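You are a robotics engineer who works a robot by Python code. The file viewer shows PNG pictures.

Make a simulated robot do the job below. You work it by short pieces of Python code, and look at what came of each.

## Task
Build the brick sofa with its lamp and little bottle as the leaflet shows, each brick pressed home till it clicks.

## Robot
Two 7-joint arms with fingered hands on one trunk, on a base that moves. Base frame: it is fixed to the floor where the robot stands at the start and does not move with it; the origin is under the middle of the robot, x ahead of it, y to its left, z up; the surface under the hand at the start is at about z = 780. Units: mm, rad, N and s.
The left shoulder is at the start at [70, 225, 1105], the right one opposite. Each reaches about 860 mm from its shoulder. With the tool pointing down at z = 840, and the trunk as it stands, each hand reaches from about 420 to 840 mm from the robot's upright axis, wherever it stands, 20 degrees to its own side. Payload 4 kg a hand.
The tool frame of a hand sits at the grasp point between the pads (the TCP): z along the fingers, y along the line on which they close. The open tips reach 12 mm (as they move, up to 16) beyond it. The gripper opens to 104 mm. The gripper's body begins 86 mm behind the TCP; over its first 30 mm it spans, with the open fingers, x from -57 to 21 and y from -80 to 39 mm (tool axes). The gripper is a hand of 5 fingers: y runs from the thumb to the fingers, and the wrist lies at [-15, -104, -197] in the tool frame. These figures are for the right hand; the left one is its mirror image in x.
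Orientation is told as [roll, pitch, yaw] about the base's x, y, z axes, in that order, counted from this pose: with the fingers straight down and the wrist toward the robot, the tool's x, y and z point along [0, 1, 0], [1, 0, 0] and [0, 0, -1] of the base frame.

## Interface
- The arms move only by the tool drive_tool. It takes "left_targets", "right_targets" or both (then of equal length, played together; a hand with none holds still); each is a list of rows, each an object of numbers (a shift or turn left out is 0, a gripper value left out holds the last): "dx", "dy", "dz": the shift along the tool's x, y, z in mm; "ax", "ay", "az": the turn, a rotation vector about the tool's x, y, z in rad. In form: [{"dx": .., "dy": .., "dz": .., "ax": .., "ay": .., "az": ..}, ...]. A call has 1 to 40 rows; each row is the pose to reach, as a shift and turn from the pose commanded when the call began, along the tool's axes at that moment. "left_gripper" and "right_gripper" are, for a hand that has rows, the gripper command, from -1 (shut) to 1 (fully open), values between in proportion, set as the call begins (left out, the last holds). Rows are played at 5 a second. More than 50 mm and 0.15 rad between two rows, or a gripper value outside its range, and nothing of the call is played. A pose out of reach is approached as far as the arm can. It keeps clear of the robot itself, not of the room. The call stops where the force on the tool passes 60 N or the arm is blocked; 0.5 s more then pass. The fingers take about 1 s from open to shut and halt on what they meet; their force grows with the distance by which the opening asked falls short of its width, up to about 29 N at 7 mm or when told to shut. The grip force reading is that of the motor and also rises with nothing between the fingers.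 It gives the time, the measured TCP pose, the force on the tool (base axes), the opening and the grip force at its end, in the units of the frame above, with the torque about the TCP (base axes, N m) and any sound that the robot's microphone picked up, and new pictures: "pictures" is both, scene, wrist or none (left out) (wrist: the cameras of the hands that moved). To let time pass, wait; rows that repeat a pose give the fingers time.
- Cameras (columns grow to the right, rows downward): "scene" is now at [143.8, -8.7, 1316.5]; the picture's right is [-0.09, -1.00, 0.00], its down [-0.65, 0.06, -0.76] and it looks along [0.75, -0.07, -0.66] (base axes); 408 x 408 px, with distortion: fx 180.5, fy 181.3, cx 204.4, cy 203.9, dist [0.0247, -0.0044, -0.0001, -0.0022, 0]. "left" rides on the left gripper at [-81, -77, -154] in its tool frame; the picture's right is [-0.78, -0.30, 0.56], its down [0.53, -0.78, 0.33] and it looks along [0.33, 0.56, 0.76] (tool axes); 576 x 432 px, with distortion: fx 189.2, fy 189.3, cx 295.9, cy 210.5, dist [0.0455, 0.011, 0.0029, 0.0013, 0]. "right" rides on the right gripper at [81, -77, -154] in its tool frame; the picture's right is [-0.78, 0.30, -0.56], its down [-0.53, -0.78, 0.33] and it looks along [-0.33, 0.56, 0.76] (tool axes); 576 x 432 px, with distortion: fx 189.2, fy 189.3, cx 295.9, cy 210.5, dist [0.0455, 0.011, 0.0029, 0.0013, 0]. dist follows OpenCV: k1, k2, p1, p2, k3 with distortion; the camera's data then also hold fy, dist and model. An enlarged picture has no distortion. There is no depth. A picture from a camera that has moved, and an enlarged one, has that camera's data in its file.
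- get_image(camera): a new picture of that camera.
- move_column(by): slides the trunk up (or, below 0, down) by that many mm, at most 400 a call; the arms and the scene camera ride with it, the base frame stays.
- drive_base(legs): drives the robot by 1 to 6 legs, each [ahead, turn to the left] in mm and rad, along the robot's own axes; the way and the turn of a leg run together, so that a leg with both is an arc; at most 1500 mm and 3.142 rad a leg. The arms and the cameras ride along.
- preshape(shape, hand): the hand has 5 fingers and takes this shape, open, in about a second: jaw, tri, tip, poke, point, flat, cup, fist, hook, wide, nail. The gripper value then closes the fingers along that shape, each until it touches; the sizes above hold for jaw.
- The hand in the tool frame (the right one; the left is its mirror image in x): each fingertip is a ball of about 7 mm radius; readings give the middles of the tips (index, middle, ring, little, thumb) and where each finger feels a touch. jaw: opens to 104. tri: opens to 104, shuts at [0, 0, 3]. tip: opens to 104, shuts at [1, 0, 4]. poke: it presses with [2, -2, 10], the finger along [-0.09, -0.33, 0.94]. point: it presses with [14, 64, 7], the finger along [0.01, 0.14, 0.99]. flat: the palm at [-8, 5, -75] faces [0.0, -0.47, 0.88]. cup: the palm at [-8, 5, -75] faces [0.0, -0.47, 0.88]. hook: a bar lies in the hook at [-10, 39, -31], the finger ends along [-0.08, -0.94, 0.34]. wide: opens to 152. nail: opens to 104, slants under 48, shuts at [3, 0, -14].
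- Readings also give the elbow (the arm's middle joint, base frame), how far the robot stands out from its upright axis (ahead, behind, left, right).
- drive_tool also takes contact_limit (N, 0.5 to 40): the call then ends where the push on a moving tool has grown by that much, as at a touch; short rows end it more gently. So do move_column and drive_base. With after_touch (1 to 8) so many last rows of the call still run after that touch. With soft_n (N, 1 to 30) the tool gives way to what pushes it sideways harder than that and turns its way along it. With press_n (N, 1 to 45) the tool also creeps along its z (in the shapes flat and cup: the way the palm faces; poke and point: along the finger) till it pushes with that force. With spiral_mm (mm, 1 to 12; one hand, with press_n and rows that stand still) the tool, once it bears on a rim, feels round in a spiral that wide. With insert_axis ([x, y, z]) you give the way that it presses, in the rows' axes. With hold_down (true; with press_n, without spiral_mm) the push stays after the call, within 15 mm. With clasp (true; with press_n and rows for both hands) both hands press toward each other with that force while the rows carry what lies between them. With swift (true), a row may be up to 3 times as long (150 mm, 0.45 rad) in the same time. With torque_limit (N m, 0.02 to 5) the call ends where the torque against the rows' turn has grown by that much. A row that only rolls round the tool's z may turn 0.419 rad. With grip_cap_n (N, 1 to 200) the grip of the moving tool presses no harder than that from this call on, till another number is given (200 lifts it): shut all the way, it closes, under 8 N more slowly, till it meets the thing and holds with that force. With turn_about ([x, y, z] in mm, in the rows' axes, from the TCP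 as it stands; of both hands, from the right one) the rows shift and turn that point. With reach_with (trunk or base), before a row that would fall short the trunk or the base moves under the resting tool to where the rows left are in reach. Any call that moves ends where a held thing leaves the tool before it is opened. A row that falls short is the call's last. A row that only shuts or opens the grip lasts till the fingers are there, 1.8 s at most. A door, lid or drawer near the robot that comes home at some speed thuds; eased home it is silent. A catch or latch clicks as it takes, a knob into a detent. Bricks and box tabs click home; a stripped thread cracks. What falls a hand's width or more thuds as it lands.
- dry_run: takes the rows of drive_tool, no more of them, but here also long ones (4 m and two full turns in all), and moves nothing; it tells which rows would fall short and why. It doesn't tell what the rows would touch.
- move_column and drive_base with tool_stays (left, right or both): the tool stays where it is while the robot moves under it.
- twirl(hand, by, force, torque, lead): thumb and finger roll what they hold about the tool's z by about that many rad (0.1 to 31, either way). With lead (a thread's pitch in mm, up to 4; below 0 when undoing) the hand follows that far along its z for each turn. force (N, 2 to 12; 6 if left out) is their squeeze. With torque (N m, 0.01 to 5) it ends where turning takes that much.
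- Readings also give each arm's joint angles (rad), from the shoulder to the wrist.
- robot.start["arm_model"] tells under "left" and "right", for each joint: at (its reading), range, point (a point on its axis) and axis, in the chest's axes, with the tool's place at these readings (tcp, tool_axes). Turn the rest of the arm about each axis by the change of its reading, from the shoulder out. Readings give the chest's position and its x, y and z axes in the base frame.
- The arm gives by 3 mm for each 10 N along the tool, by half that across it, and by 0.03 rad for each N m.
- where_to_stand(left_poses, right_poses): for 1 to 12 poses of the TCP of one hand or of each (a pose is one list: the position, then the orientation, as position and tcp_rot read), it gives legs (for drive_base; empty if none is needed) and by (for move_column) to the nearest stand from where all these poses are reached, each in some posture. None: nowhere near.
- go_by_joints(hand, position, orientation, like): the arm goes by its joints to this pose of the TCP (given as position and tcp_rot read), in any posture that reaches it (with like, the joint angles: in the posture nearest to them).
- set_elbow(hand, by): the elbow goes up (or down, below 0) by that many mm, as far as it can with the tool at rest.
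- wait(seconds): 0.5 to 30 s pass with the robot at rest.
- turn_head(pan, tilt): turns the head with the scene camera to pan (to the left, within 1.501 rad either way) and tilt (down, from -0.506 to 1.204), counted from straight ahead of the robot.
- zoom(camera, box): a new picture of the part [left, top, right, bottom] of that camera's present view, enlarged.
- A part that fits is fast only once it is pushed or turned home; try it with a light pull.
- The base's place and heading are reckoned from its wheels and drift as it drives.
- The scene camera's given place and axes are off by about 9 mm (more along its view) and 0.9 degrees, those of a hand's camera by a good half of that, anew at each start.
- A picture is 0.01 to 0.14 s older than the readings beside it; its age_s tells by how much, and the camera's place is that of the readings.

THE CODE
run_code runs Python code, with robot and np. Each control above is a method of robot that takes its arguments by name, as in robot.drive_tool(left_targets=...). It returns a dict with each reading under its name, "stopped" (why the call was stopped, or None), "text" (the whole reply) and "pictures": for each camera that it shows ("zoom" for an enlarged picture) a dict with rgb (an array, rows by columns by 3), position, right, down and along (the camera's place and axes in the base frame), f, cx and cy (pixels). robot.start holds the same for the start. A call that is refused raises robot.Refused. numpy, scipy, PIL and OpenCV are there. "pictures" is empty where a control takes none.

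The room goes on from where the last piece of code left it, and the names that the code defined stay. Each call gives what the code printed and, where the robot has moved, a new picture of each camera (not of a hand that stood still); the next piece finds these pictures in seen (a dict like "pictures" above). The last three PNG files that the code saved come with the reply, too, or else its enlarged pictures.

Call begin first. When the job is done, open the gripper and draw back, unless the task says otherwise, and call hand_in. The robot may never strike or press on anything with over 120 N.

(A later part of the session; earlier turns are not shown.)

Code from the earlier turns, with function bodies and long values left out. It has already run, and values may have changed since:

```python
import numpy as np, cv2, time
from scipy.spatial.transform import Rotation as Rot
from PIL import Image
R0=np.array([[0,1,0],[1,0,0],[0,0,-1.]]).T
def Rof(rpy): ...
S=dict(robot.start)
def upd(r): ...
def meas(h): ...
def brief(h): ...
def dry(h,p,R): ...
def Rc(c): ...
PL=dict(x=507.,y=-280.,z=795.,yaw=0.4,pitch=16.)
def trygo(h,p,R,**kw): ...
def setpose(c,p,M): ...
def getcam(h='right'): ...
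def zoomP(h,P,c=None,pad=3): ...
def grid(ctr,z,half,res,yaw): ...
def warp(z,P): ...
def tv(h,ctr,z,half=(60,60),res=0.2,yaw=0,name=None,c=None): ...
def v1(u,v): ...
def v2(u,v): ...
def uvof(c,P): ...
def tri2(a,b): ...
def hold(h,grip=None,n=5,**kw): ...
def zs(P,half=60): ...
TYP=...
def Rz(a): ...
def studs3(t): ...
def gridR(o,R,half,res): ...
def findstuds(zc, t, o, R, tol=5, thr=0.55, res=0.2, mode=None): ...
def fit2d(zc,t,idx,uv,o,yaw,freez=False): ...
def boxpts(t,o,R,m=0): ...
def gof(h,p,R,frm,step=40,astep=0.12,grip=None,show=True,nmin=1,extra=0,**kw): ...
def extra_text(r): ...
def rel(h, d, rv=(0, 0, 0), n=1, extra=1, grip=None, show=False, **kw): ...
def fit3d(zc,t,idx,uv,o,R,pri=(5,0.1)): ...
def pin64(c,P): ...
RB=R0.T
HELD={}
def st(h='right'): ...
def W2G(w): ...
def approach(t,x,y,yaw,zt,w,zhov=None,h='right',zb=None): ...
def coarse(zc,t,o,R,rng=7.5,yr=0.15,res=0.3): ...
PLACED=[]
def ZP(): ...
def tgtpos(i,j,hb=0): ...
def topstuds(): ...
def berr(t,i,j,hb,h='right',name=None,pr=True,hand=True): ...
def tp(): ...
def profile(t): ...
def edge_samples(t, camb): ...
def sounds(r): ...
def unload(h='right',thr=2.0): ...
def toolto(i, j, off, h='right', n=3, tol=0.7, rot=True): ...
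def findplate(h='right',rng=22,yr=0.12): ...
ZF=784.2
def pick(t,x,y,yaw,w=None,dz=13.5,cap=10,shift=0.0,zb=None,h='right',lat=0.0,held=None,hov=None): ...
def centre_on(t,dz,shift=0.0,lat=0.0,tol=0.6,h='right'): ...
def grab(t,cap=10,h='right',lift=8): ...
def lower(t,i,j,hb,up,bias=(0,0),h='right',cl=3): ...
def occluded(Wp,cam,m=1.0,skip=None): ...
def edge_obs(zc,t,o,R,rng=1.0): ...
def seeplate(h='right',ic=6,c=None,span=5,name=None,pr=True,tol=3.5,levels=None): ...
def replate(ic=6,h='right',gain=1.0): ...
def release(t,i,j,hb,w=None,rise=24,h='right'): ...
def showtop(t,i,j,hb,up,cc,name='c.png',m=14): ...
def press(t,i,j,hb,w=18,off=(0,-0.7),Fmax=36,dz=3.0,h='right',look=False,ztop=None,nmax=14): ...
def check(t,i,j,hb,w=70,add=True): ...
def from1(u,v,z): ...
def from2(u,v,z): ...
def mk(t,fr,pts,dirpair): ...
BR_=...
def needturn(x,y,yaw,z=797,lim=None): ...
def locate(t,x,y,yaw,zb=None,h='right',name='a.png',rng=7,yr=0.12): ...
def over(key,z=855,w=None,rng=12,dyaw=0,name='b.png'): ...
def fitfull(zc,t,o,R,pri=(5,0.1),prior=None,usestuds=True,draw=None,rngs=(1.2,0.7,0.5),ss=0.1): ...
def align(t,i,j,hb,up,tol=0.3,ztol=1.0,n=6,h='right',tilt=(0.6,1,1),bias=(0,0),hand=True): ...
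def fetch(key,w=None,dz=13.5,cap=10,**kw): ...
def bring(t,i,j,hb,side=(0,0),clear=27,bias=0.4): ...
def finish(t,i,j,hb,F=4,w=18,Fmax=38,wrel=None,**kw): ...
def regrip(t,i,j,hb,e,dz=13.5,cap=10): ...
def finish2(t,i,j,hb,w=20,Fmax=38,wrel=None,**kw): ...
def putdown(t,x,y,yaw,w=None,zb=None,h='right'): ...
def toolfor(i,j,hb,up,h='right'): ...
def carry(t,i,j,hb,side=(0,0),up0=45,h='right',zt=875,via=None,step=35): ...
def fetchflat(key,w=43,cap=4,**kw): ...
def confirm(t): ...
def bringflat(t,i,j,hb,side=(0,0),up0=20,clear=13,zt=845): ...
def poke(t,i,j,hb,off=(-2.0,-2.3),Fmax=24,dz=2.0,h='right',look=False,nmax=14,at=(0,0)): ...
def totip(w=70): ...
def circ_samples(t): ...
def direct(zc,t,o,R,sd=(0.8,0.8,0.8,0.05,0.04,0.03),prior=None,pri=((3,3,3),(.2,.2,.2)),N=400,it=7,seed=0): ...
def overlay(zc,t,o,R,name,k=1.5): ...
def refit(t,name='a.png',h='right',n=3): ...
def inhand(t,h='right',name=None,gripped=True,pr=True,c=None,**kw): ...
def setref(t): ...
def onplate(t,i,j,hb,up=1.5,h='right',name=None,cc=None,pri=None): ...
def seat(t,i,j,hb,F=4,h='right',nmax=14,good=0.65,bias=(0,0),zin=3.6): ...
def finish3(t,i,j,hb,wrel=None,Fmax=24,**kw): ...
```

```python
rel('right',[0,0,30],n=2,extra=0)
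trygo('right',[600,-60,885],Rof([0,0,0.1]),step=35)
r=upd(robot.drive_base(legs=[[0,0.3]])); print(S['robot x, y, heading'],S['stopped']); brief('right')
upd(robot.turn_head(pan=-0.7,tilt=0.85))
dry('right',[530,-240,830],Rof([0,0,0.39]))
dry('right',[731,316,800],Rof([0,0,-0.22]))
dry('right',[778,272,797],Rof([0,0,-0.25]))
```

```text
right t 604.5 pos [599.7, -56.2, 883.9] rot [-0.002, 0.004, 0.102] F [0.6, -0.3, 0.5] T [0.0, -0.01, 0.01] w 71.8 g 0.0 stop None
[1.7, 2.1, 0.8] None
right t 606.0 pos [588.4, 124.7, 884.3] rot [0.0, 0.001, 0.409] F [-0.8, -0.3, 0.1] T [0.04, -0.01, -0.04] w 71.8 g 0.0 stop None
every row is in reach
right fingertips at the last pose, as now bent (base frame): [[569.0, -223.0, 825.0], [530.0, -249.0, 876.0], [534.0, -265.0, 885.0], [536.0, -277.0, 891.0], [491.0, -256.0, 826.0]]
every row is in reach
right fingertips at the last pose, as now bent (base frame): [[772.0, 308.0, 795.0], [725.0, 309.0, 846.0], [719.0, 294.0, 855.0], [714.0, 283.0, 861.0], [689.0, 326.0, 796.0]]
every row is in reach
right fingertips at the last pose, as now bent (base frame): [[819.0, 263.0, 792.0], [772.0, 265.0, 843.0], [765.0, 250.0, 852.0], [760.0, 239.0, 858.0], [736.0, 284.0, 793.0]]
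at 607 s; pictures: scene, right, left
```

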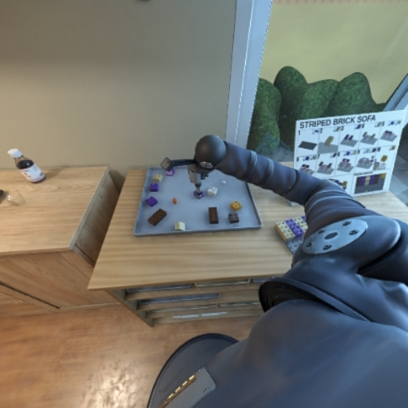

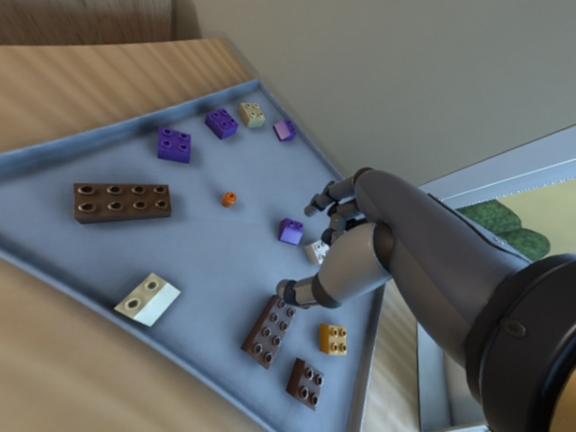

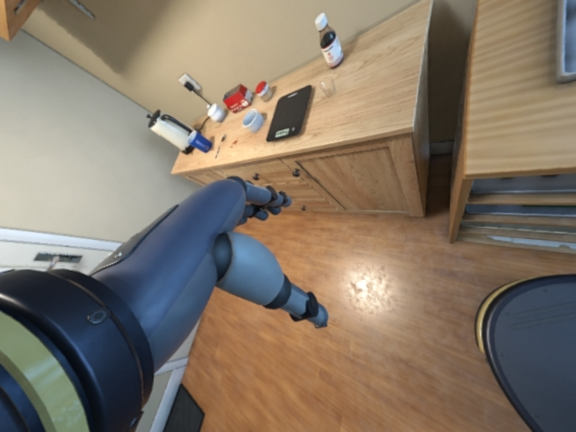

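```python
def fetch2(key,w=42,dz=20,cap=7,**kw):
    t=BR_[key][0]; over(key,w=w); pick(*BR_[key],w=w,dz=dz,**kw); centre_on(t,dz,kw.get('shift',0),kw.get('lat',0))
    hold('right',-1,4,grip_cap_n=cap); st(); inhand(t)
    rel('right',[0,0,6],n=2,extra=2); st(); inhand(t,name='a.png'); z0=HELD['o'].copy()
    hold('right',None,6); inhand(t,name='a.png')
    assert S['right_grip_force']>cap*0.6 and HELD['o'][2]<dz+4 and np.linalg.norm(HELD['o']-z0)<1.0
fetch2('T22',w=41,shift=1.0)
```

```text
located [730.49 315.88 784.2 ] yaw -0.191 n 4 minsc 1.32 rms 0.02
  shift from the map [-0.05 -0.47] 0.024 q [1.143, 0.274, -0.698, 0.85, 0.138, -1.583, 1.246]
located [730.45 315.91 784.2 ] yaw -0.192 n 4 minsc 1.33 rms 0.01
located [728.49 316.98 784.2 ] yaw -0.191 n 4 minsc 1.32 rms 0.04
right t 612.7 pos [731.0, 316.5, 804.7] rot [0.0, 0.001, -0.194] F [-0.3, -0.2, 0.4] T [-0.02, 0.02, 0.0] w 37.6 g 0.2 stop None
in hand [ -0.2   -1.84 -20.24] mrad [-0.4 -1.2 -2.4] score 178 zbot 784.1
in hand [ -1.45  -0.53 -20.39] mrad [-1.3 -1.6 -2.7] score 175 zbot 783.6
t 615.3 z 804.1 F [0.3, -0.6, -0.3] T [0.0, -0.03, 0.02] w 24.8 g 6.5 tips [[-0.2, 20.4, 5.0], [-8.0, -4.2, -56.6], [-0.5, -20.6, 2.8]] 
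in hand [ -0.28  -0.31 -19.48] mrad [ -1.   22.7 -10.7] score 161 zbot 784.4
t 616.3 z 808.8 F [-0.6, -0.1, -0.3] T [-0.02, 0.0, 0.0] w 23.9 g 7.5 tips [[-0.2, 20.4, 5.0], [-8.0, -3.1, -59.0], [-0.8, -21.7, 3.2]] 
in hand [ -0.07  -0.82 -19.93] mrad [-7.1  4.8 14.3] score 159 zbot 789.6
in hand [ -0.54  -0.58 -19.51] mrad [-4.7 13.6  8. ] score 159 zbot 789.9
at 618 s; pictures: scene, right, b.png, a.png
```

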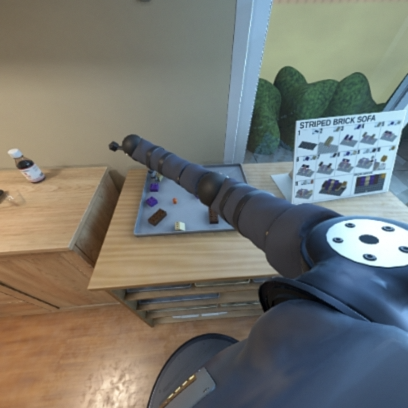

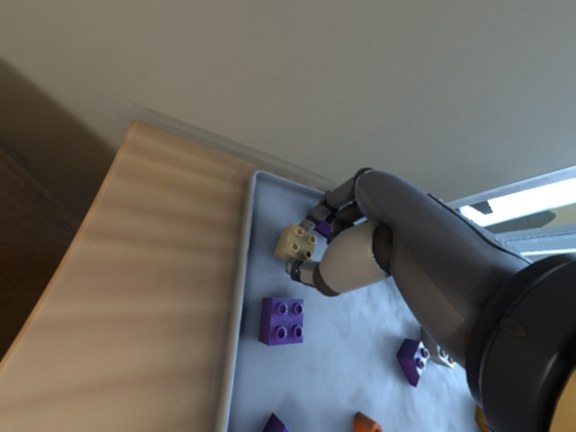

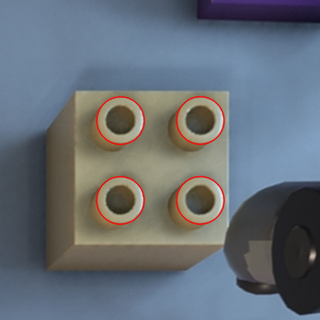

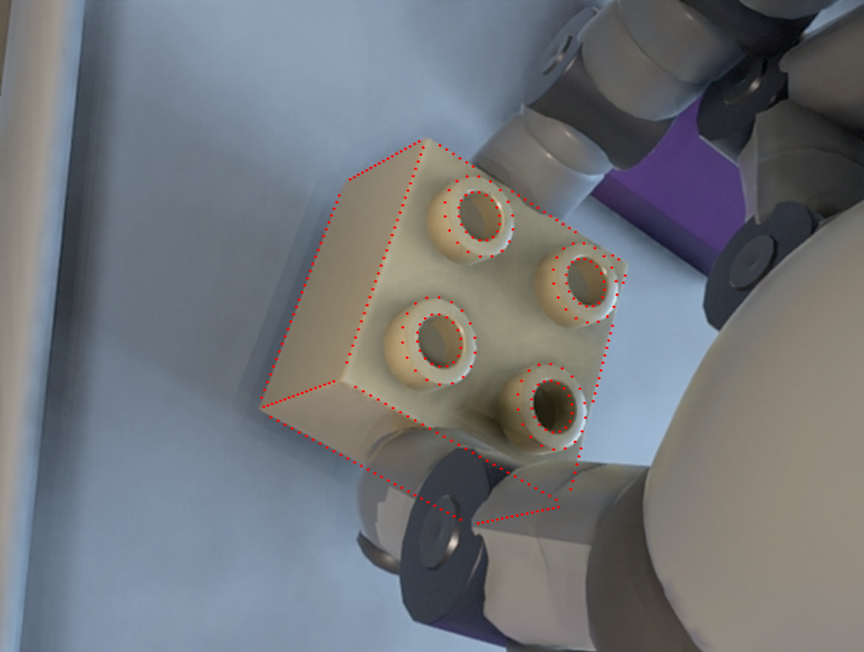

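```python
def bring2(t,i,j,hb,side=(0,0),clear=14,zt=860,up0=None):
    s=np.array(side,float); carry(t,i,j,hb,s*2.5,up0=up0 or clear+10,zt=zt,step=25); setref(t); print(S['right_joint angles'],S['right_elbow'])
    align(t,i,j,hb,clear,tol=0.9,ztol=1.5,bias=s*2.2,hand=False,tilt=(1,1,1))
    lower(t,i,j,hb,7.0,s*2.0,cl=2)
    e,rv,cc=align(t,i,j,hb,5.6,tol=0.5,bias=s*0.4,n=3,tilt=(0.7,0.7,0.8)); st()
bring2('22',4.5,5.5,19.2,(1,0))
e,rv,cc=seat('22',4.5,5.5,19.2,F=2.5)
```

```text
plate now 509.1 -277.1 yaw 0.3884 (dz 0.2, n 57)
t 625.3 z 848.0 F [0.2, 0.2, 0.5] T [0.0, 0.02, -0.03] w 24.3 g 6.9 tips [[-0.2, 20.4, 5.0], [-8.0, -3.1, -59.0], [0.2, -20.9, 3.1]] 
refit [ -0.59  -0.86 -20.96] mrad [-12.9  28.7   8.8] score 160.1
refit [ -0.6   -0.86 -20.96] mrad [-12.8  28.8   8.8] score 160.1
[0.723, 2.37, -1.691, 2.258, 0.033, -0.141, 1.789] [285.2, -383.9, 1290.7]
  brick-target (fwd,left,up) [ 1.04  1.69 21.35] mrad [-11.7  21.1   5.7] | tool [ 537.39 -236.84  847.87]
  brick-target (fwd,left,up) [ 1.87 -0.21 14.26] mrad [-0.2 -0.5 -3.1] | tool [ 538.56 -238.68  840.79]
  brick-target (fwd,left,up) [ 1.84 -0.16 14.36] mrad [ 0.1 -1.1 -2.4] | tool [ 538.56 -238.68  840.79]
t 627.1 z 833.9 F [0.6, -0.1, -0.6] T [0.03, 0.06, 0.0] w 24.3 g 7.7 tips [[-0.2, 20.4, 5.0], [-8.0, -3.1, -59.0], [0.2, -20.9, 3.1]] 
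  brick-target (fwd,left,up) [ 1.7  -1.24  7.1 ] mrad [-0.2  0.2 -1.7] | tool [ 538.81 -239.7   833.63]
  brick-target (fwd,left,up) [ 1.05 -0.24  5.69] mrad [ 0.2 -0.2 -1.7] | tool [ 537.81 -239.03  832.24]
  brick-target (fwd,left,up) [ 1.13 -0.31  5.74] mrad [ 0.5 -0.6 -1.2] | tool [ 537.9  -239.08  832.29]
  brick-target (fwd,left,up) [0.45 0.4  5.61] mrad [  9.4   8.1 -25. ] | tool [ 537.24 -239.15  832.08]
t 629.2 z 832.9 F [0.7, 0.5, 0.0] T [0.0, -0.01, -0.01] w 25.0 g 7.0 tips [[-0.2, 20.4, 5.0], [-8.0, -3.1, -59.0], [0.8, -20.3, 2.9]] 
  brick-target (fwd,left,up) [0.47 0.38 5.59] mrad [  9.1   7.8 -25.2] | tool [ 537.23 -239.15  832.09]
  F [0.2  0.15 0.36]   brick-target (fwd,left,up) [-0.03  0.67  5.53] mrad [  7.8   5.5 -23.9] | tool [ 536.64 -239.14  831.92]
  F [-0.29  0.55  0.5 ]   brick-target (fwd,left,up) [-0.39  0.05  4.74] mrad [6.7 7.6 8.7] | tool [ 536.7  -239.63  831.15]
  F [-0.21 -0.3   0.72]   brick-target (fwd,left,up) [ 0.11 -0.21  2.99] mrad [6.7 6.2 3.6] | tool [ 537.07 -239.58  829.54]
  F [-0.16 -0.71  2.63]   brick-target (fwd,left,up) [ 0.19 -0.24  2.83] mrad [7.4 0.8 3.8] | tool [ 536.93 -239.52  829.28]
at 632 s; pictures: scene, right, a.png, b.png
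```

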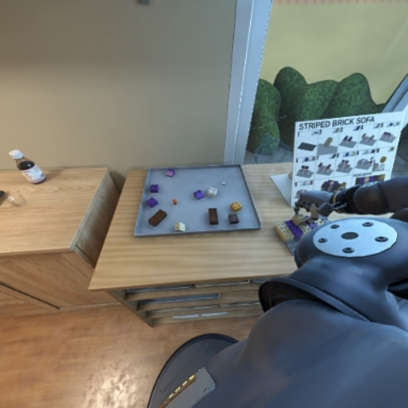

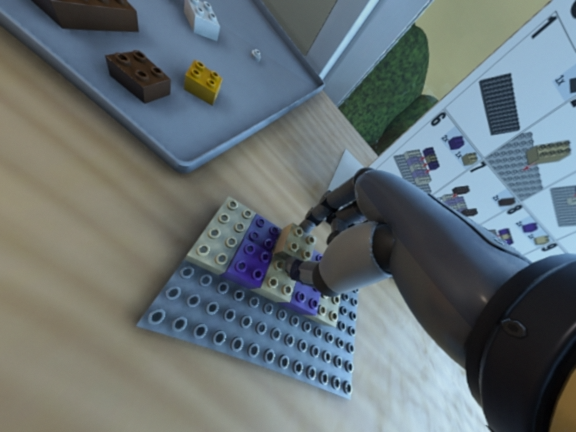

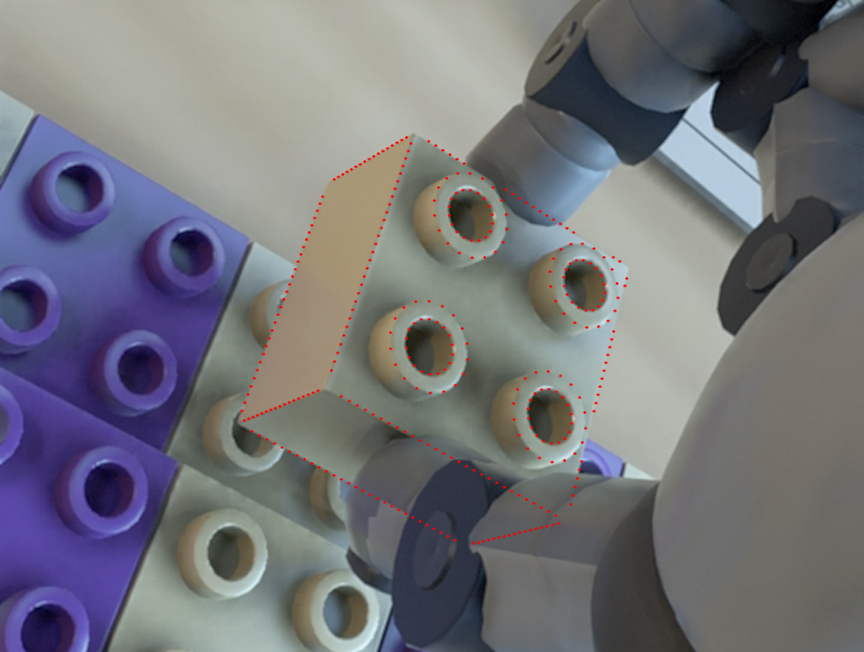

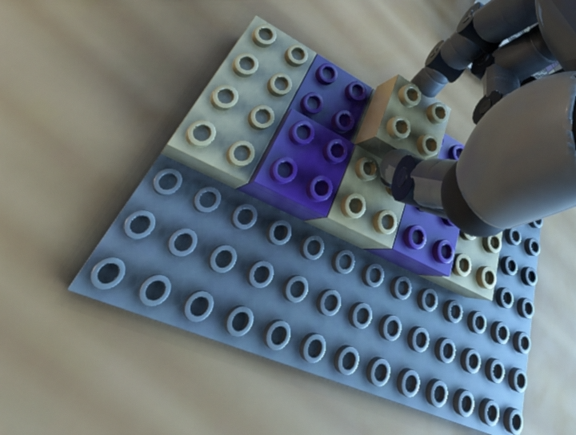

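```python
finish3('22',4.5,5.5,19.2,wrel=39)
```

```text
t 633.7 z 828.2 F [0.2, 0.1, -0.9] T [-0.02, 0.03, 0.0] w 38.4 g 0.0 tips [[-0.1, 27.2, 3.7], [-7.6, -2.5, -47.2], [0.4, -28.3, 2.7]] 
  on plate (fwd,left,up) [ 0.05 -0.2   2.92] mrad [ 5.5 -2.   6.4] score 156
  tool err [ 1.41  0.12 -0.1 ]
  F [1.06 0.26 2.82] T [0.0, -0.01, 0.02] tip [3.9, -1.7, 1.7] 
  F [-0.28  0.55  7.93] T [0.07, 0.03, 0.0] tip [2.4, -2.1, 3.0] 
  F [-0.87  0.45  9.92] T [0.05, 0.0, -0.01] tip [2.4, 0.9, 3.0] 
   SOUND: ['heard: click']
  F [-0.51 -0.28 10.74] T [0.04, -0.02, 0.0] tip [2.3, -0.9, 2.4] 
CLICK
plate now 509.9 -277.7 yaw 0.3898 (dz 0.0, n 54)
  on plate (fwd,left,up) [-0.14 -0.07  0.03] mrad [-6.4  3.4  2.8] score 167
at 649 s; pictures: scene, right, a.png
```

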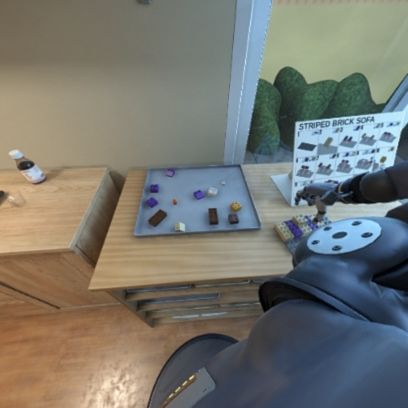

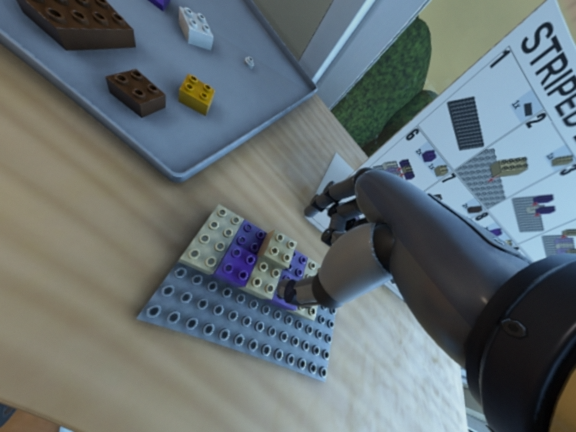

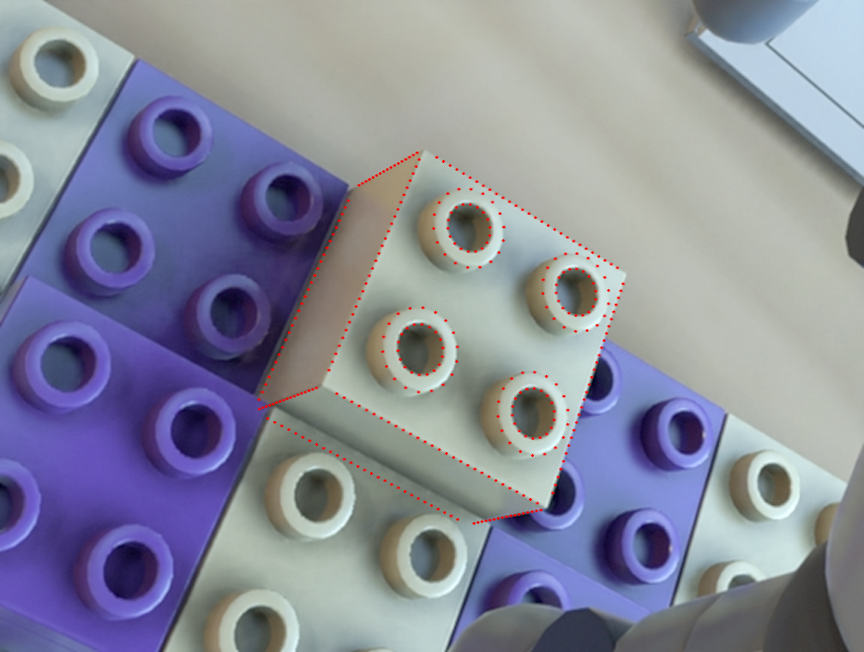

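```python
fetch2('Q1',w=42)
bring2('22',2.5,5.5,19.2,(1,1),clear=26,zt=870)
e,rv,cc=seat('22',2.5,5.5,19.2,F=2.5)
```

```text
located [668.44 314.94 784.2 ] yaw 0.129 n 4 minsc 1.33 rms 0.02
  shift from the map [0.41 0.56] -0.021 q [1.045, 0.469, -0.874, 1.281, 0.38, -1.569, 1.157]
located [668.4  314.94 784.2 ] yaw 0.129 n 4 minsc 1.34 rms 0.02
located [669.37 314.07 784.2 ] yaw 0.130 n 4 minsc 1.23 rms 0.02
located [668.52 313.25 784.2 ] yaw 0.130 n 4 minsc 1.23 rms 0.04
right t 658.6 pos [671.7, 315.1, 800.6] rot [0.002, 0.002, 0.13] F [0.4, 0.2, -0.7] T [0.01, 0.0, 0.04] w 42.5 g 0.0 stop None
in hand [ -2.74  -1.1  -18.58] mrad [ 1.7 -2.2  4.9] score 174 zbot 782.9
in hand [  0.72   0.37 -19.52] mrad [ 2.1 -3.6  6.7] score 187 zbot 783.9
t 661.4 z 803.3 F [0.2, -0.5, 0.0] T [0.03, -0.02, 0.02] w 25.4 g 6.9 tips [[-0.1, 21.6, 3.8], [-9.3, -4.6, -56.9], [0.3, -20.8, 3.6]] 
in hand [  0.7    0.18 -19.35] mrad [ 4.1 13.4  0.3] score 155 zbot 784.1
t 662.4 z 807.5 F [-0.4, 0.2, -0.8] T [-0.02, 0.0, 0.02] w 26.1 g 6.8 tips [[-0.1, 21.6, 3.8], [-8.9, -3.1, -58.6], [0.3, -20.8, 3.6]] 
in hand [  0.95  -0.34 -19.73] mrad [-3.6 15.5 12.6] score 149 zbot 788.8
in hand [  0.95  -0.35 -19.79] mrad [-1.1 16.2 12.4] score 150 zbot 788.8
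plate now 509.7 -277.2 yaw 0.3900 (dz 0.3, n 47)
t 671.0 z 860.3 F [-0.4, -0.6, 0.5] T [-0.03, -0.02, 0.03] w 26.3 g 6.8 tips [[0.0, 19.7, 4.4], [-8.9, -3.1, -58.6], [0.3, -20.8, 3.6]] 
refit [  0.35  -0.46 -19.08] mrad [-10.7   7.2 -11.5] score 171.1
refit [  0.35  -0.46 -19.08] mrad [-10.7   7.2 -11.5] score 171.1
[0.721, 2.391, -1.635, 2.365, 0.19, -0.236, 1.665] [277.8, -383.6, 1298.4]
  brick-target (fwd,left,up) [ 2.11  1.58 35.62] mrad [-12.7  -8.4 -17.6] | tool [ 525.9  -207.73  860.22]
  brick-target (fwd,left,up) [ 1.59  2.41 25.92] mrad [-2.7  4.1 -2.7] | tool [ 525.4  -207.25  850.54]
  brick-target (fwd,left,up) [ 1.58  2.42 25.91] mrad [-1.9  5.3 -2.1] | tool [ 525.4  -207.25  850.54]
t 673.2 z 831.6 F [0.6, 0.3, 0.2] T [0.01, -0.02, -0.03] w 26.3 g 7.2 tips [[0.0, 19.7, 4.4], [-8.9, -3.1, -58.6], [0.3, -20.8, 3.6]] 
  brick-target (fwd,left,up) [2.05 1.71 6.58] mrad [ 2.5  1.8 -1.7] | tool [ 526.08 -207.79  831.22]
  brick-target (fwd,left,up) [-0.76 -0.05  6.48] mrad [-4.8  2.5 23.9] | tool [ 524.48 -209.88  830.91]
  brick-target (fwd,left,up) [0.37 0.08 6.18] mrad [-4.7 -4.1  4.8] | tool [ 525.35 -209.52  830.7 ]
t 674.7 z 830.8 F [-0.8, -0.8, 0.4] T [-0.02, -0.02, 0.01] w 25.9 g 7.3 tips [[0.0, 19.7, 4.4], [-8.9, -3.1, -58.6], [-1.3, -21.1, 3.2]] 
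  brick-target (fwd,left,up) [0.38 0.02 6.18] mrad [-5.6 -4.2  5.5] | tool [ 525.35 -209.52  830.69]
  F [-0.35 -0.46 -0.14]   brick-target (fwd,left,up) [0.51 0.17 4.82] mrad [-3.3 -6.6 -2.1] | tool [ 525.36 -209.53  829.47]
  F [ 0.12 -0.2  -0.2 ]   brick-target (fwd,left,up) [-0.35  0.42  3.79] mrad [-5.  -6.9 -2.5] | tool [ 524.45 -209.59  828.45]
  F [-0.02 -0.14 -0.17]   brick-target (fwd,left,up) [0.49 0.36 3.71] mrad [ 0.1 -4.8 -1.8] | tool [ 525.3  -209.36  828.37]
  F [-0.32 -0.62  4.06]   brick-target (fwd,left,up) [ 0.09 -0.18  3.03] mrad [-18.4  -2.3  -0. ] | tool [ 524.99 -209.64  827.62]
at 678 s; pictures: scene, right, a.png, b.png
```

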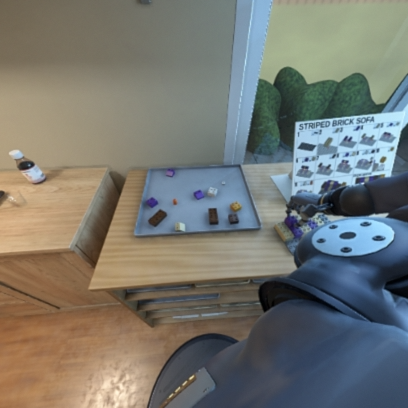

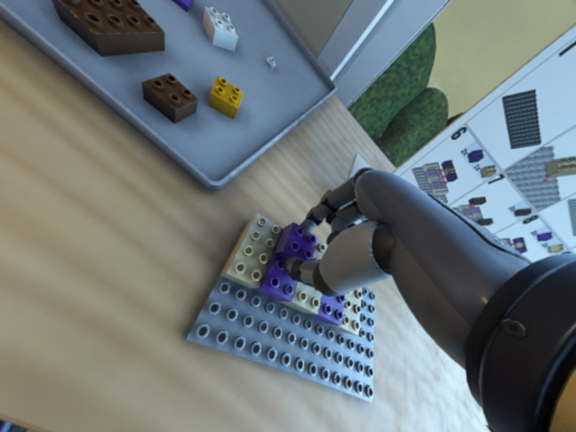

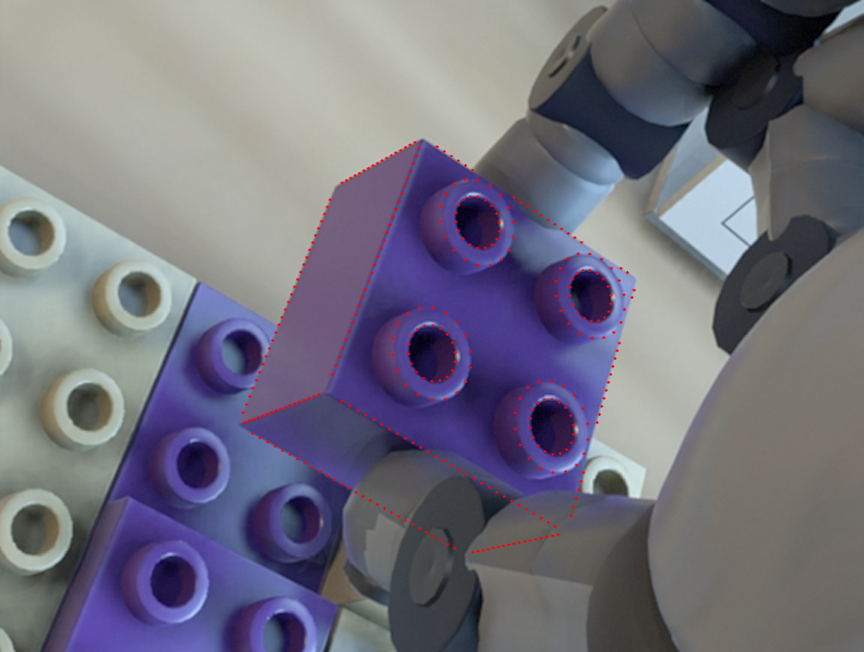

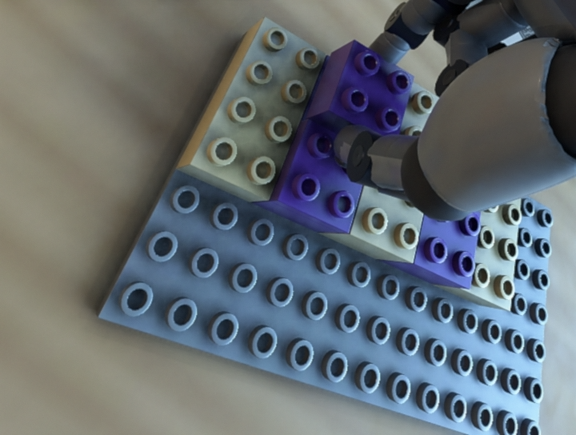

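```python
ok=finish3('22',2.5,5.5,19.2,wrel=39)
assert ok
over('S1',w=50,z=850)
t,x,y,yw=BR_['S1']; P=grid((x,y),ZF,(70,70),0.2,yw); za=zoomP('right',P[::10,::10]); Image.fromarray(np.clip((warp(za,P)/255.)**0.7*255,0,255).astype(np.uint8)).save('c.png')
```

```text
t 679.7 z 826.4 F [-0.4, -0.2, 0.1] T [0.0, -0.04, -0.02] w 39.5 g 0.0 tips [[-0.2, 26.5, 3.8], [-9.3, -3.4, -47.6], [0.8, -27.6, 2.5]] 
  on plate (fwd,left,up) [ 0.22 -0.22  2.89] mrad [-13.2  -0.4   1.1] score 164
  tool err [ 0.47 -0.12  0.61]
  F [ 0.46 -0.22  2.21] T [-0.02, 0.0, 0.0] tip [3.7, -9.3, -1.1] 
  F [-0.28 -0.44  1.62] T [0.0, -0.03, 0.02] tip [2.8, -6.0, 1.4] 
  F [-2.7  -0.6  10.64] T [0.05, -0.07, 0.0] tip [1.3, 8.5, 5.0] 
   SOUND: ['heard: click']
  F [ 2.44  1.08 10.81] T [0.08, -0.03, -0.02] tip [2.1, 0.6, 2.2] 
CLICK
plate now 509.4 -276.7 yaw 0.3936 (dz 0.3, n 41)
  on plate (fwd,left,up) [-0.08 -0.05 -0.16] mrad [0.6 1.9 2.6] score 134
located [776.74 271.74 784.2 ] yaw -0.220 n 2 minsc 1.35 rms 0.03
  shift from the map [-1.42 -0.58] 0.032 q [1.159, 0.351, -0.71, 0.756, 0.18, -1.478, 1.216]
at 701 s; pictures: scene, right, a.png, b.png, c.png
```

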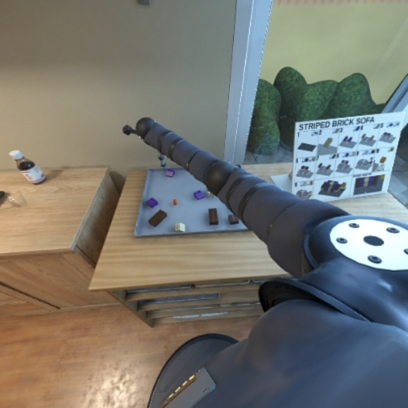

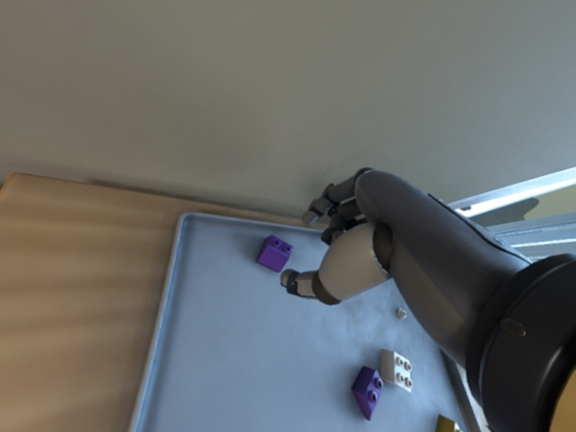

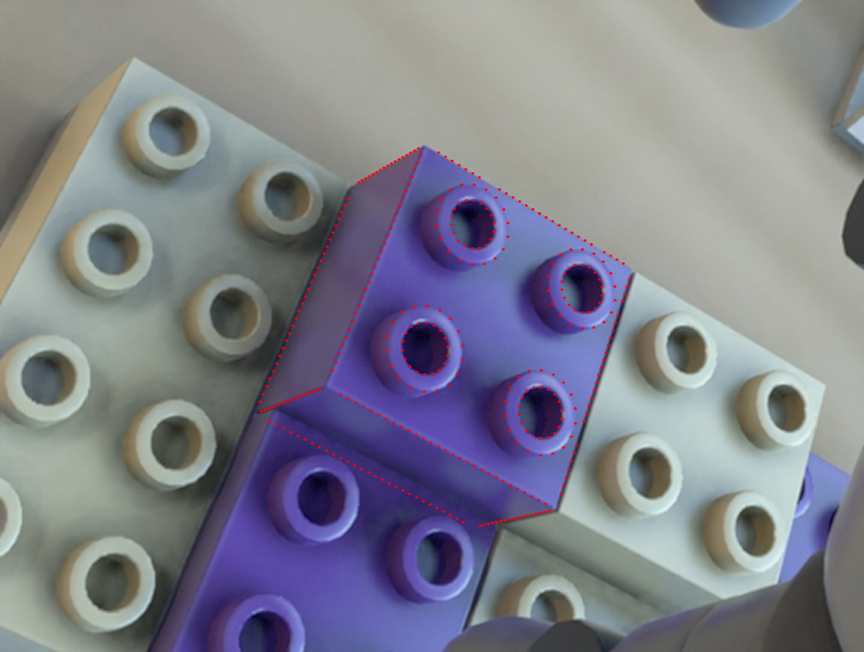

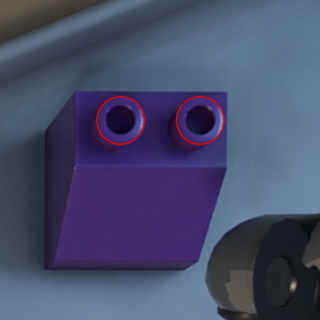

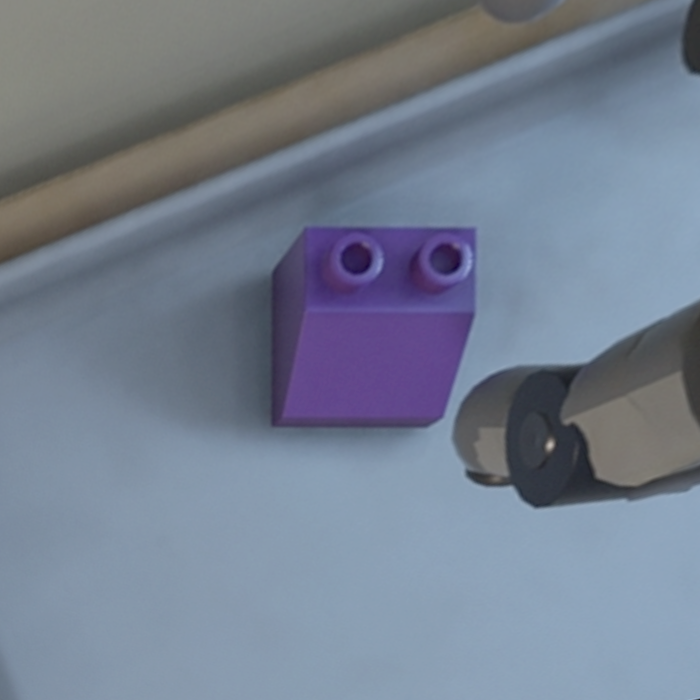

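```python
LIP=6.4
pick(*BR_['S1'],w=46,dz=19,shift=-4.5,hov=826); st()
t,x,y,yw=BR_['S1']; a=np.array([np.cos(yw),np.sin(yw),0])
r=rel('right',-a*12,n=4,extra=0,contact_limit=3); st()
r=rel('right',-a*30+[0,-8,0],n=6,extra=1,contact_limit=3); st()
z=robot.zoom(camera='right',box=[230,190,370,310])
```

```text
located [776.73 271.8  784.2 ] yaw -0.220 n 2 minsc 1.36 rms 0.03
located [778.12 271.84 784.2 ] yaw -0.221 n 2 minsc 1.30 rms 0.02
right t 703.2 pos [772.3, 272.2, 804.0] rot [0.001, 0.003, -0.221] F [0.1, 0.0, -0.4] T [0.0, -0.02, -0.01] w 44.7 g 0.1 stop None
in hand [  5.34   0.13 -20.37] mrad [-0.9 -1.6 -2.6] score 169 zbot 784.3
t 703.2 z 804.0 F [0.1, 0.0, -0.4] T [0.0, -0.02, -0.01] w 44.7 g 0.1 tips [[-0.1, 29.2, 4.0], [-8.8, -3.9, -46.6], [0.8, -30.1, 2.4]] 
t 704.4 z 803.7 F [0.2, -1.8, -0.2] T [0.01, 0.04, -0.01] w 44.7 g 0.2 tips [[-0.1, 29.2, 4.0], [-8.8, -3.9, -46.6], [0.8, -30.1, 2.4]] 
t 706.0 z 803.6 F [0.2, 0.5, 0.0] T [-0.03, -0.01, 0.02] w 44.7 g 0.1 tips [[-0.1, 29.2, 4.0], [-8.8, -3.9, -46.6], [0.8, -30.1, 2.4]]
at 706 s; pictures: scene, right, a.png
```

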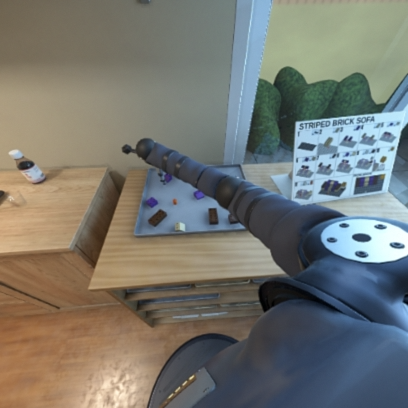

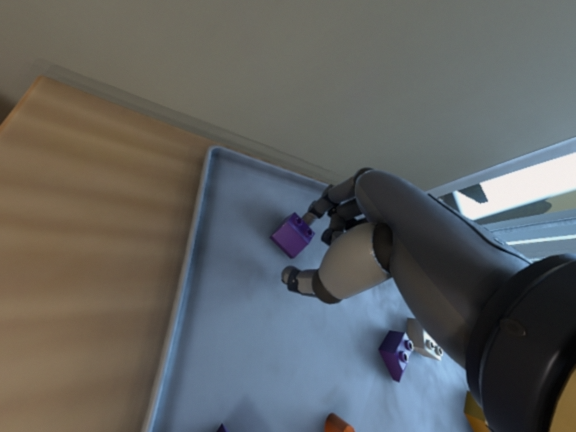

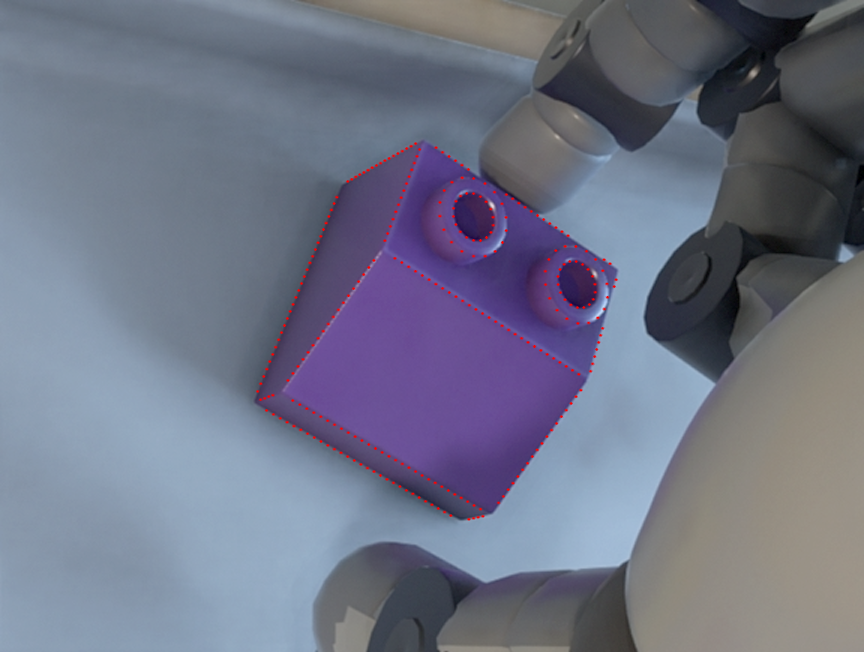

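```python
rel('right',a*4,extra=0); rel('right',[0,0,40],n=2)
p,R=meas('right'); c=p+a*2
o,yaw,zc=locate('sl',c[0],c[1],-0.4,rng=10,yr=0.3); BR_['S1']=['sl',o[0],o[1],yaw]
def floor(h='right'):
    for k in range(8):
        rel(h,[0,0,-0.9],extra=2); Fz=S[h+'_mean force'][2]
        if Fz>1.0: break
    if Fz>4: rel(h,[0,0,(Fz-2)*0.25],extra=2)
    st()
pick(*BR_['S1'],w=43,dz=15); centre_on('sl',14.2,tol=0.5); floor(); inhand('sl',gripped=False)
hold('right',-1,4,grip_cap_n=4); st(); zc=inhand('sl',name='b.png')
rel('right',[0,0,5],n=2,extra=2); st(); zc=inhand('sl',name='a.png')
```

```text
located [740.69 277.55 784.2 ] yaw -0.482 n 2 minsc 1.27 rms 0.01
located [740.7  277.56 784.2 ] yaw -0.482 n 2 minsc 1.27 rms 0.01
located [740.36 276.45 784.2 ] yaw -0.472 n 2 minsc 1.02 rms 0.00
right t 709.9 pos [741.5, 274.4, 796.3] rot [0.0, -0.001, -0.474] F [-0.9, 0.3, 0.4] T [-0.02, 0.01, 0.02] w 43.9 g 0.1 stop None
in hand [ -1.54   0.85 -13.54] mrad [  0.8   7.4 -12.7] score 166 zbot 783.8
in hand [  0.61  -0.19 -15.04] mrad [  1.7   8.7 -10.4] score 166 zbot 782.6
in hand [ -0.72  -0.09 -14.8 ] mrad [ 0.6  5.6 -9. ] score 166 zbot 783.8
t 713.4 z 797.0 F [0.1, 0.5, 1.5] T [0.01, 0.0, 0.01] w 43.9 g 0.1 tips [[-0.1, 29.2, 4.0], [-8.8, -3.9, -46.6], [0.6, -29.7, 3.0]] 
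in hand [ -1.24  -1.16 -12.82] mrad [ 0.7  6.9 -9.8] score 169 zbot 783.5
t 714.7 z 797.0 F [-0.2, 0.0, 2.2] T [0.02, -0.01, -0.04] w 29.5 g 3.6 tips [[1.2, 19.8, 4.0], [-9.3, -3.6, -49.8], [0.0, -22.4, 2.5]] 
in hand [ -0.99  -0.98 -12.38] mrad [  7.2  22.6 -18. ] score 144 zbot 784.0
t 715.7 z 799.8 F [0.1, 0.5, 0.2] T [0.04, 0.01, -0.02] w 25.0 g 4.3 tips [[0.3, 19.2, 3.7], [-8.7, -2.2, -54.8], [0.2, -19.6, 3.0]] 
in hand [ -2.71   0.33 -12.62] mrad [ 19.1 -80.7 -18.3] score 127 zbot 787.7
at 716 s; pictures: scene, right, b.png, a.png
```

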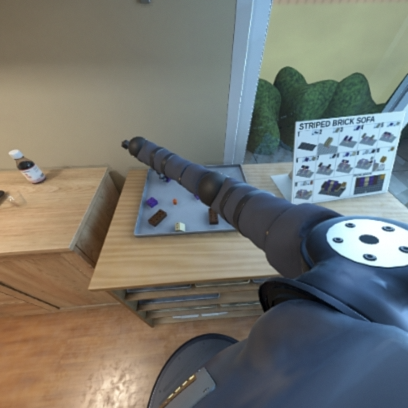

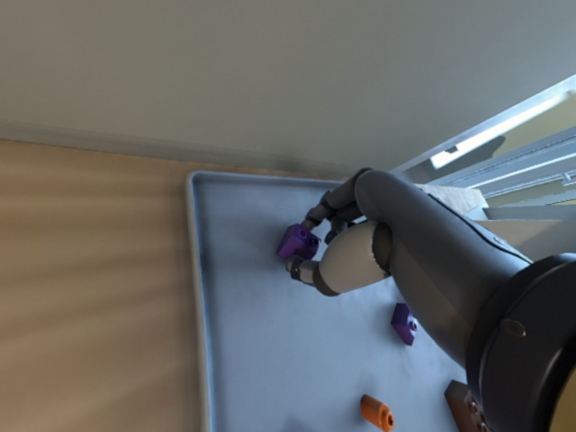

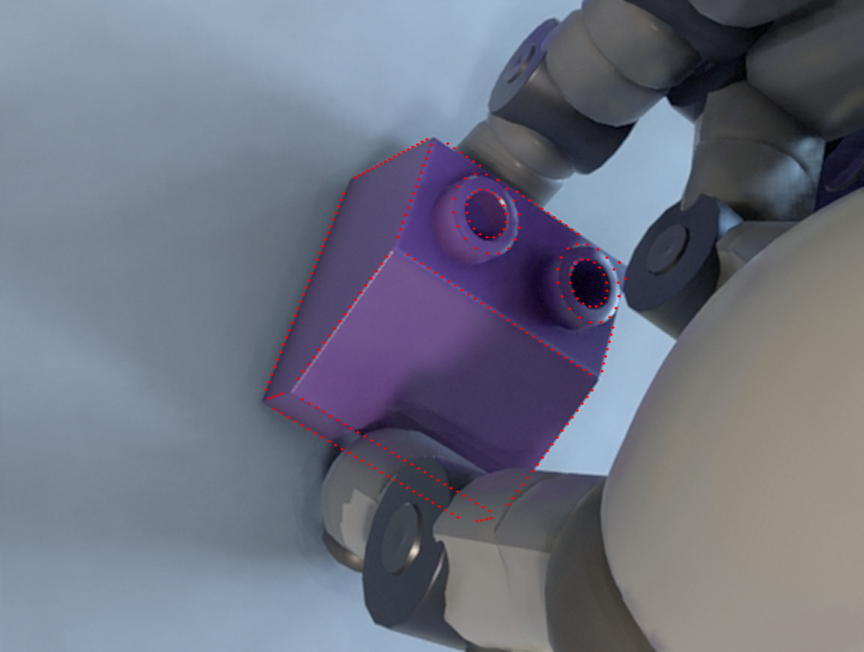

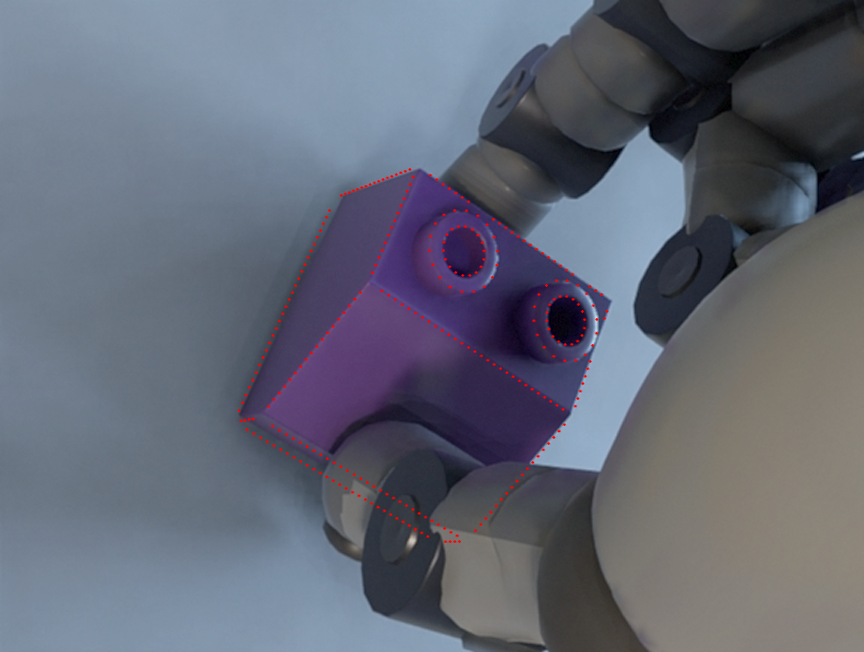

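```python
rel('right',[0,0,-3.5],n=2,extra=1,contact_limit=2); st()
hold('right',W2G(44),2); rel('right',[0,0,45],n=3)
upd(robot.preshape(shape='nail',hand='right')); hold('right',W2G(43),3); st()
o,yaw,zc=locate('sl',740,276,-0.49,rng=7); BR_['S1']=['sl',o[0],o[1],yaw]
gof('right',[o[0],o[1],ZF+20],Rof([0,0,yaw]),zc['tool'],step=10,extra=2)
HELD.clear(); HELD.update(o=np.array([0,0,20.]),R=RB); inhand('sl',gripped=False); st()
centre_on('sl',8,lat=-2.2,tol=0.6); zc=inhand('sl',gripped=False,name='a.png'); st()
```

```text
t 716.7 z 799.9 F [-0.1, 0.0, 0.9] T [-0.05, 0.01, 0.02] w 25.0 g 3.9 tips [[0.3, 19.2, 3.7], [-8.7, -2.2, -54.8], [0.2, -19.6, 3.0]] stopped in row 3 (right hand): the force on the tool changed by as much as was asked; the commanded pose now lies on the row's line, as far along as the tool got
t 722.3 z 843.9 F [0.4, -0.7, -0.5] T [-0.06, 0.01, 0.01] w 42.2 g 0.0 tips [[1.3, 29.0, -12.5], [-9.1, -4.6, -47.5], [1.3, -29.1, -15.2]] 
located [739.56 276.59 784.2 ] yaw -0.490 n 2 minsc 1.07 rms 0.03
right t 723.9 pos [739.6, 277.0, 803.2] rot [-0.003, -0.001, -0.495] F [0.7, 0.4, -0.1] T [0.02, -0.02, 0.02] w 42.6 g 0.1 stop None
in hand [  0.26  -1.26 -20.41] mrad [ 3.8  2.9 -2.8] score 153 zbot 782.8
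t 723.9 z 803.2 F [0.7, 0.4, -0.1] T [0.02, -0.02, 0.02] w 42.6 g 0.1 tips [[1.3, 29.0, -12.5], [-9.1, -4.6, -47.5], [1.3, -29.1, -15.2]] 
in hand [-0.39  2.54 -7.2 ] mrad [ 3.1  7.  -5.9] score 158 zbot 782.9
in hand [-0.43  2.55 -7.18] mrad [ 3.2  9.4 -6.6] score 157 zbot 783.0
t 724.6 z 790.0 F [0.7, -0.1, 0.1] T [0.04, -0.03, 0.01] w 42.6 g 0.1 tips [[1.3, 29.0, -12.5], [-9.1, -4.6, -47.5], [1.3, -29.1, -15.2]]
at 725 s; pictures: scene, right, a.png
```

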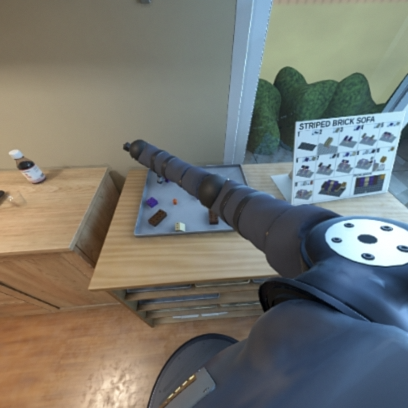

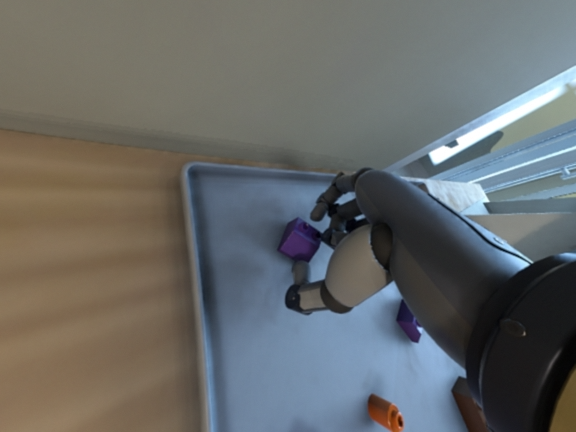

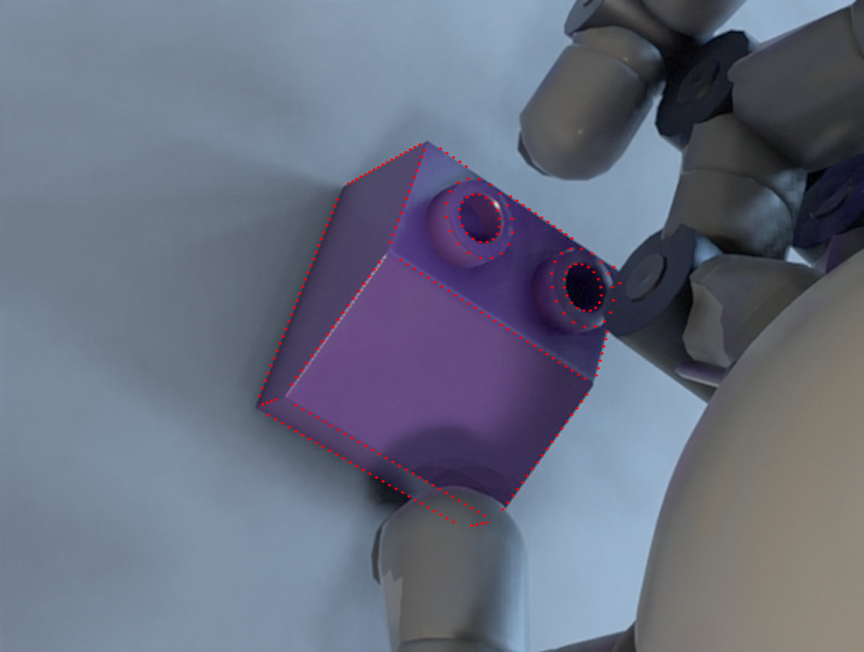

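```python
for k in range(7):
    rel('right',[0,0,-2],extra=2); HELD['o']=HELD['o']-[0,0,2]; print(S['right_mean force'],S['right_torque'],S['right_fingertips'][1],S.get('right_touch') if 'right_touch' in S else '',end=' ')
    zc=inhand('sl',gripped=False,name='a.png')
    if S['right_mean force'][2]>1.0: break
```

```text
[-0.1, 0.19, 0.34] [0.0, 0.01, 0.0] [-9.1, -4.6, -47.5] [[-0.2, 13.9, 4.9], None, None, None, [0.2, -15.1, 7.1]] in hand [-0.38  2.67 -5.03] mrad [  5.9  22.  -10.8] score 157 zbot 782.9
[0.26, 0.16, -0.55] [-0.02, 0.01, -0.02] [-9.1, -4.6, -47.5] [[-0.2, 13.9, 4.9], None, None, None, [0.2, -15.1, 7.1]] in hand [-0.62  2.63 -3.83] mrad [  7.1  32.  -12.7] score 154 zbot 783.3
[-0.04, -0.28, 0.13] [-0.01, -0.01, 0.01] [-9.1, -4.6, -47.5] [[-0.2, 13.9, 4.9], None, None, None, [0.2, -15.1, 7.1]] in hand [-0.61  2.49 -1.58] mrad [  6.7  35.4 -13.6] score 157 zbot 783.8
[0.48, -0.09, 1.64] [-0.02, 0.03, 0.0] [-9.1, -3.9, -48.1] [None, [-8.6, 7.5, -23.8], None, None, None] in hand [-0.57  2.39 -0.69] mrad [  8.  37. -14.] score 155 zbot 783.2
at 727 s; pictures: scene, right, a.png
```

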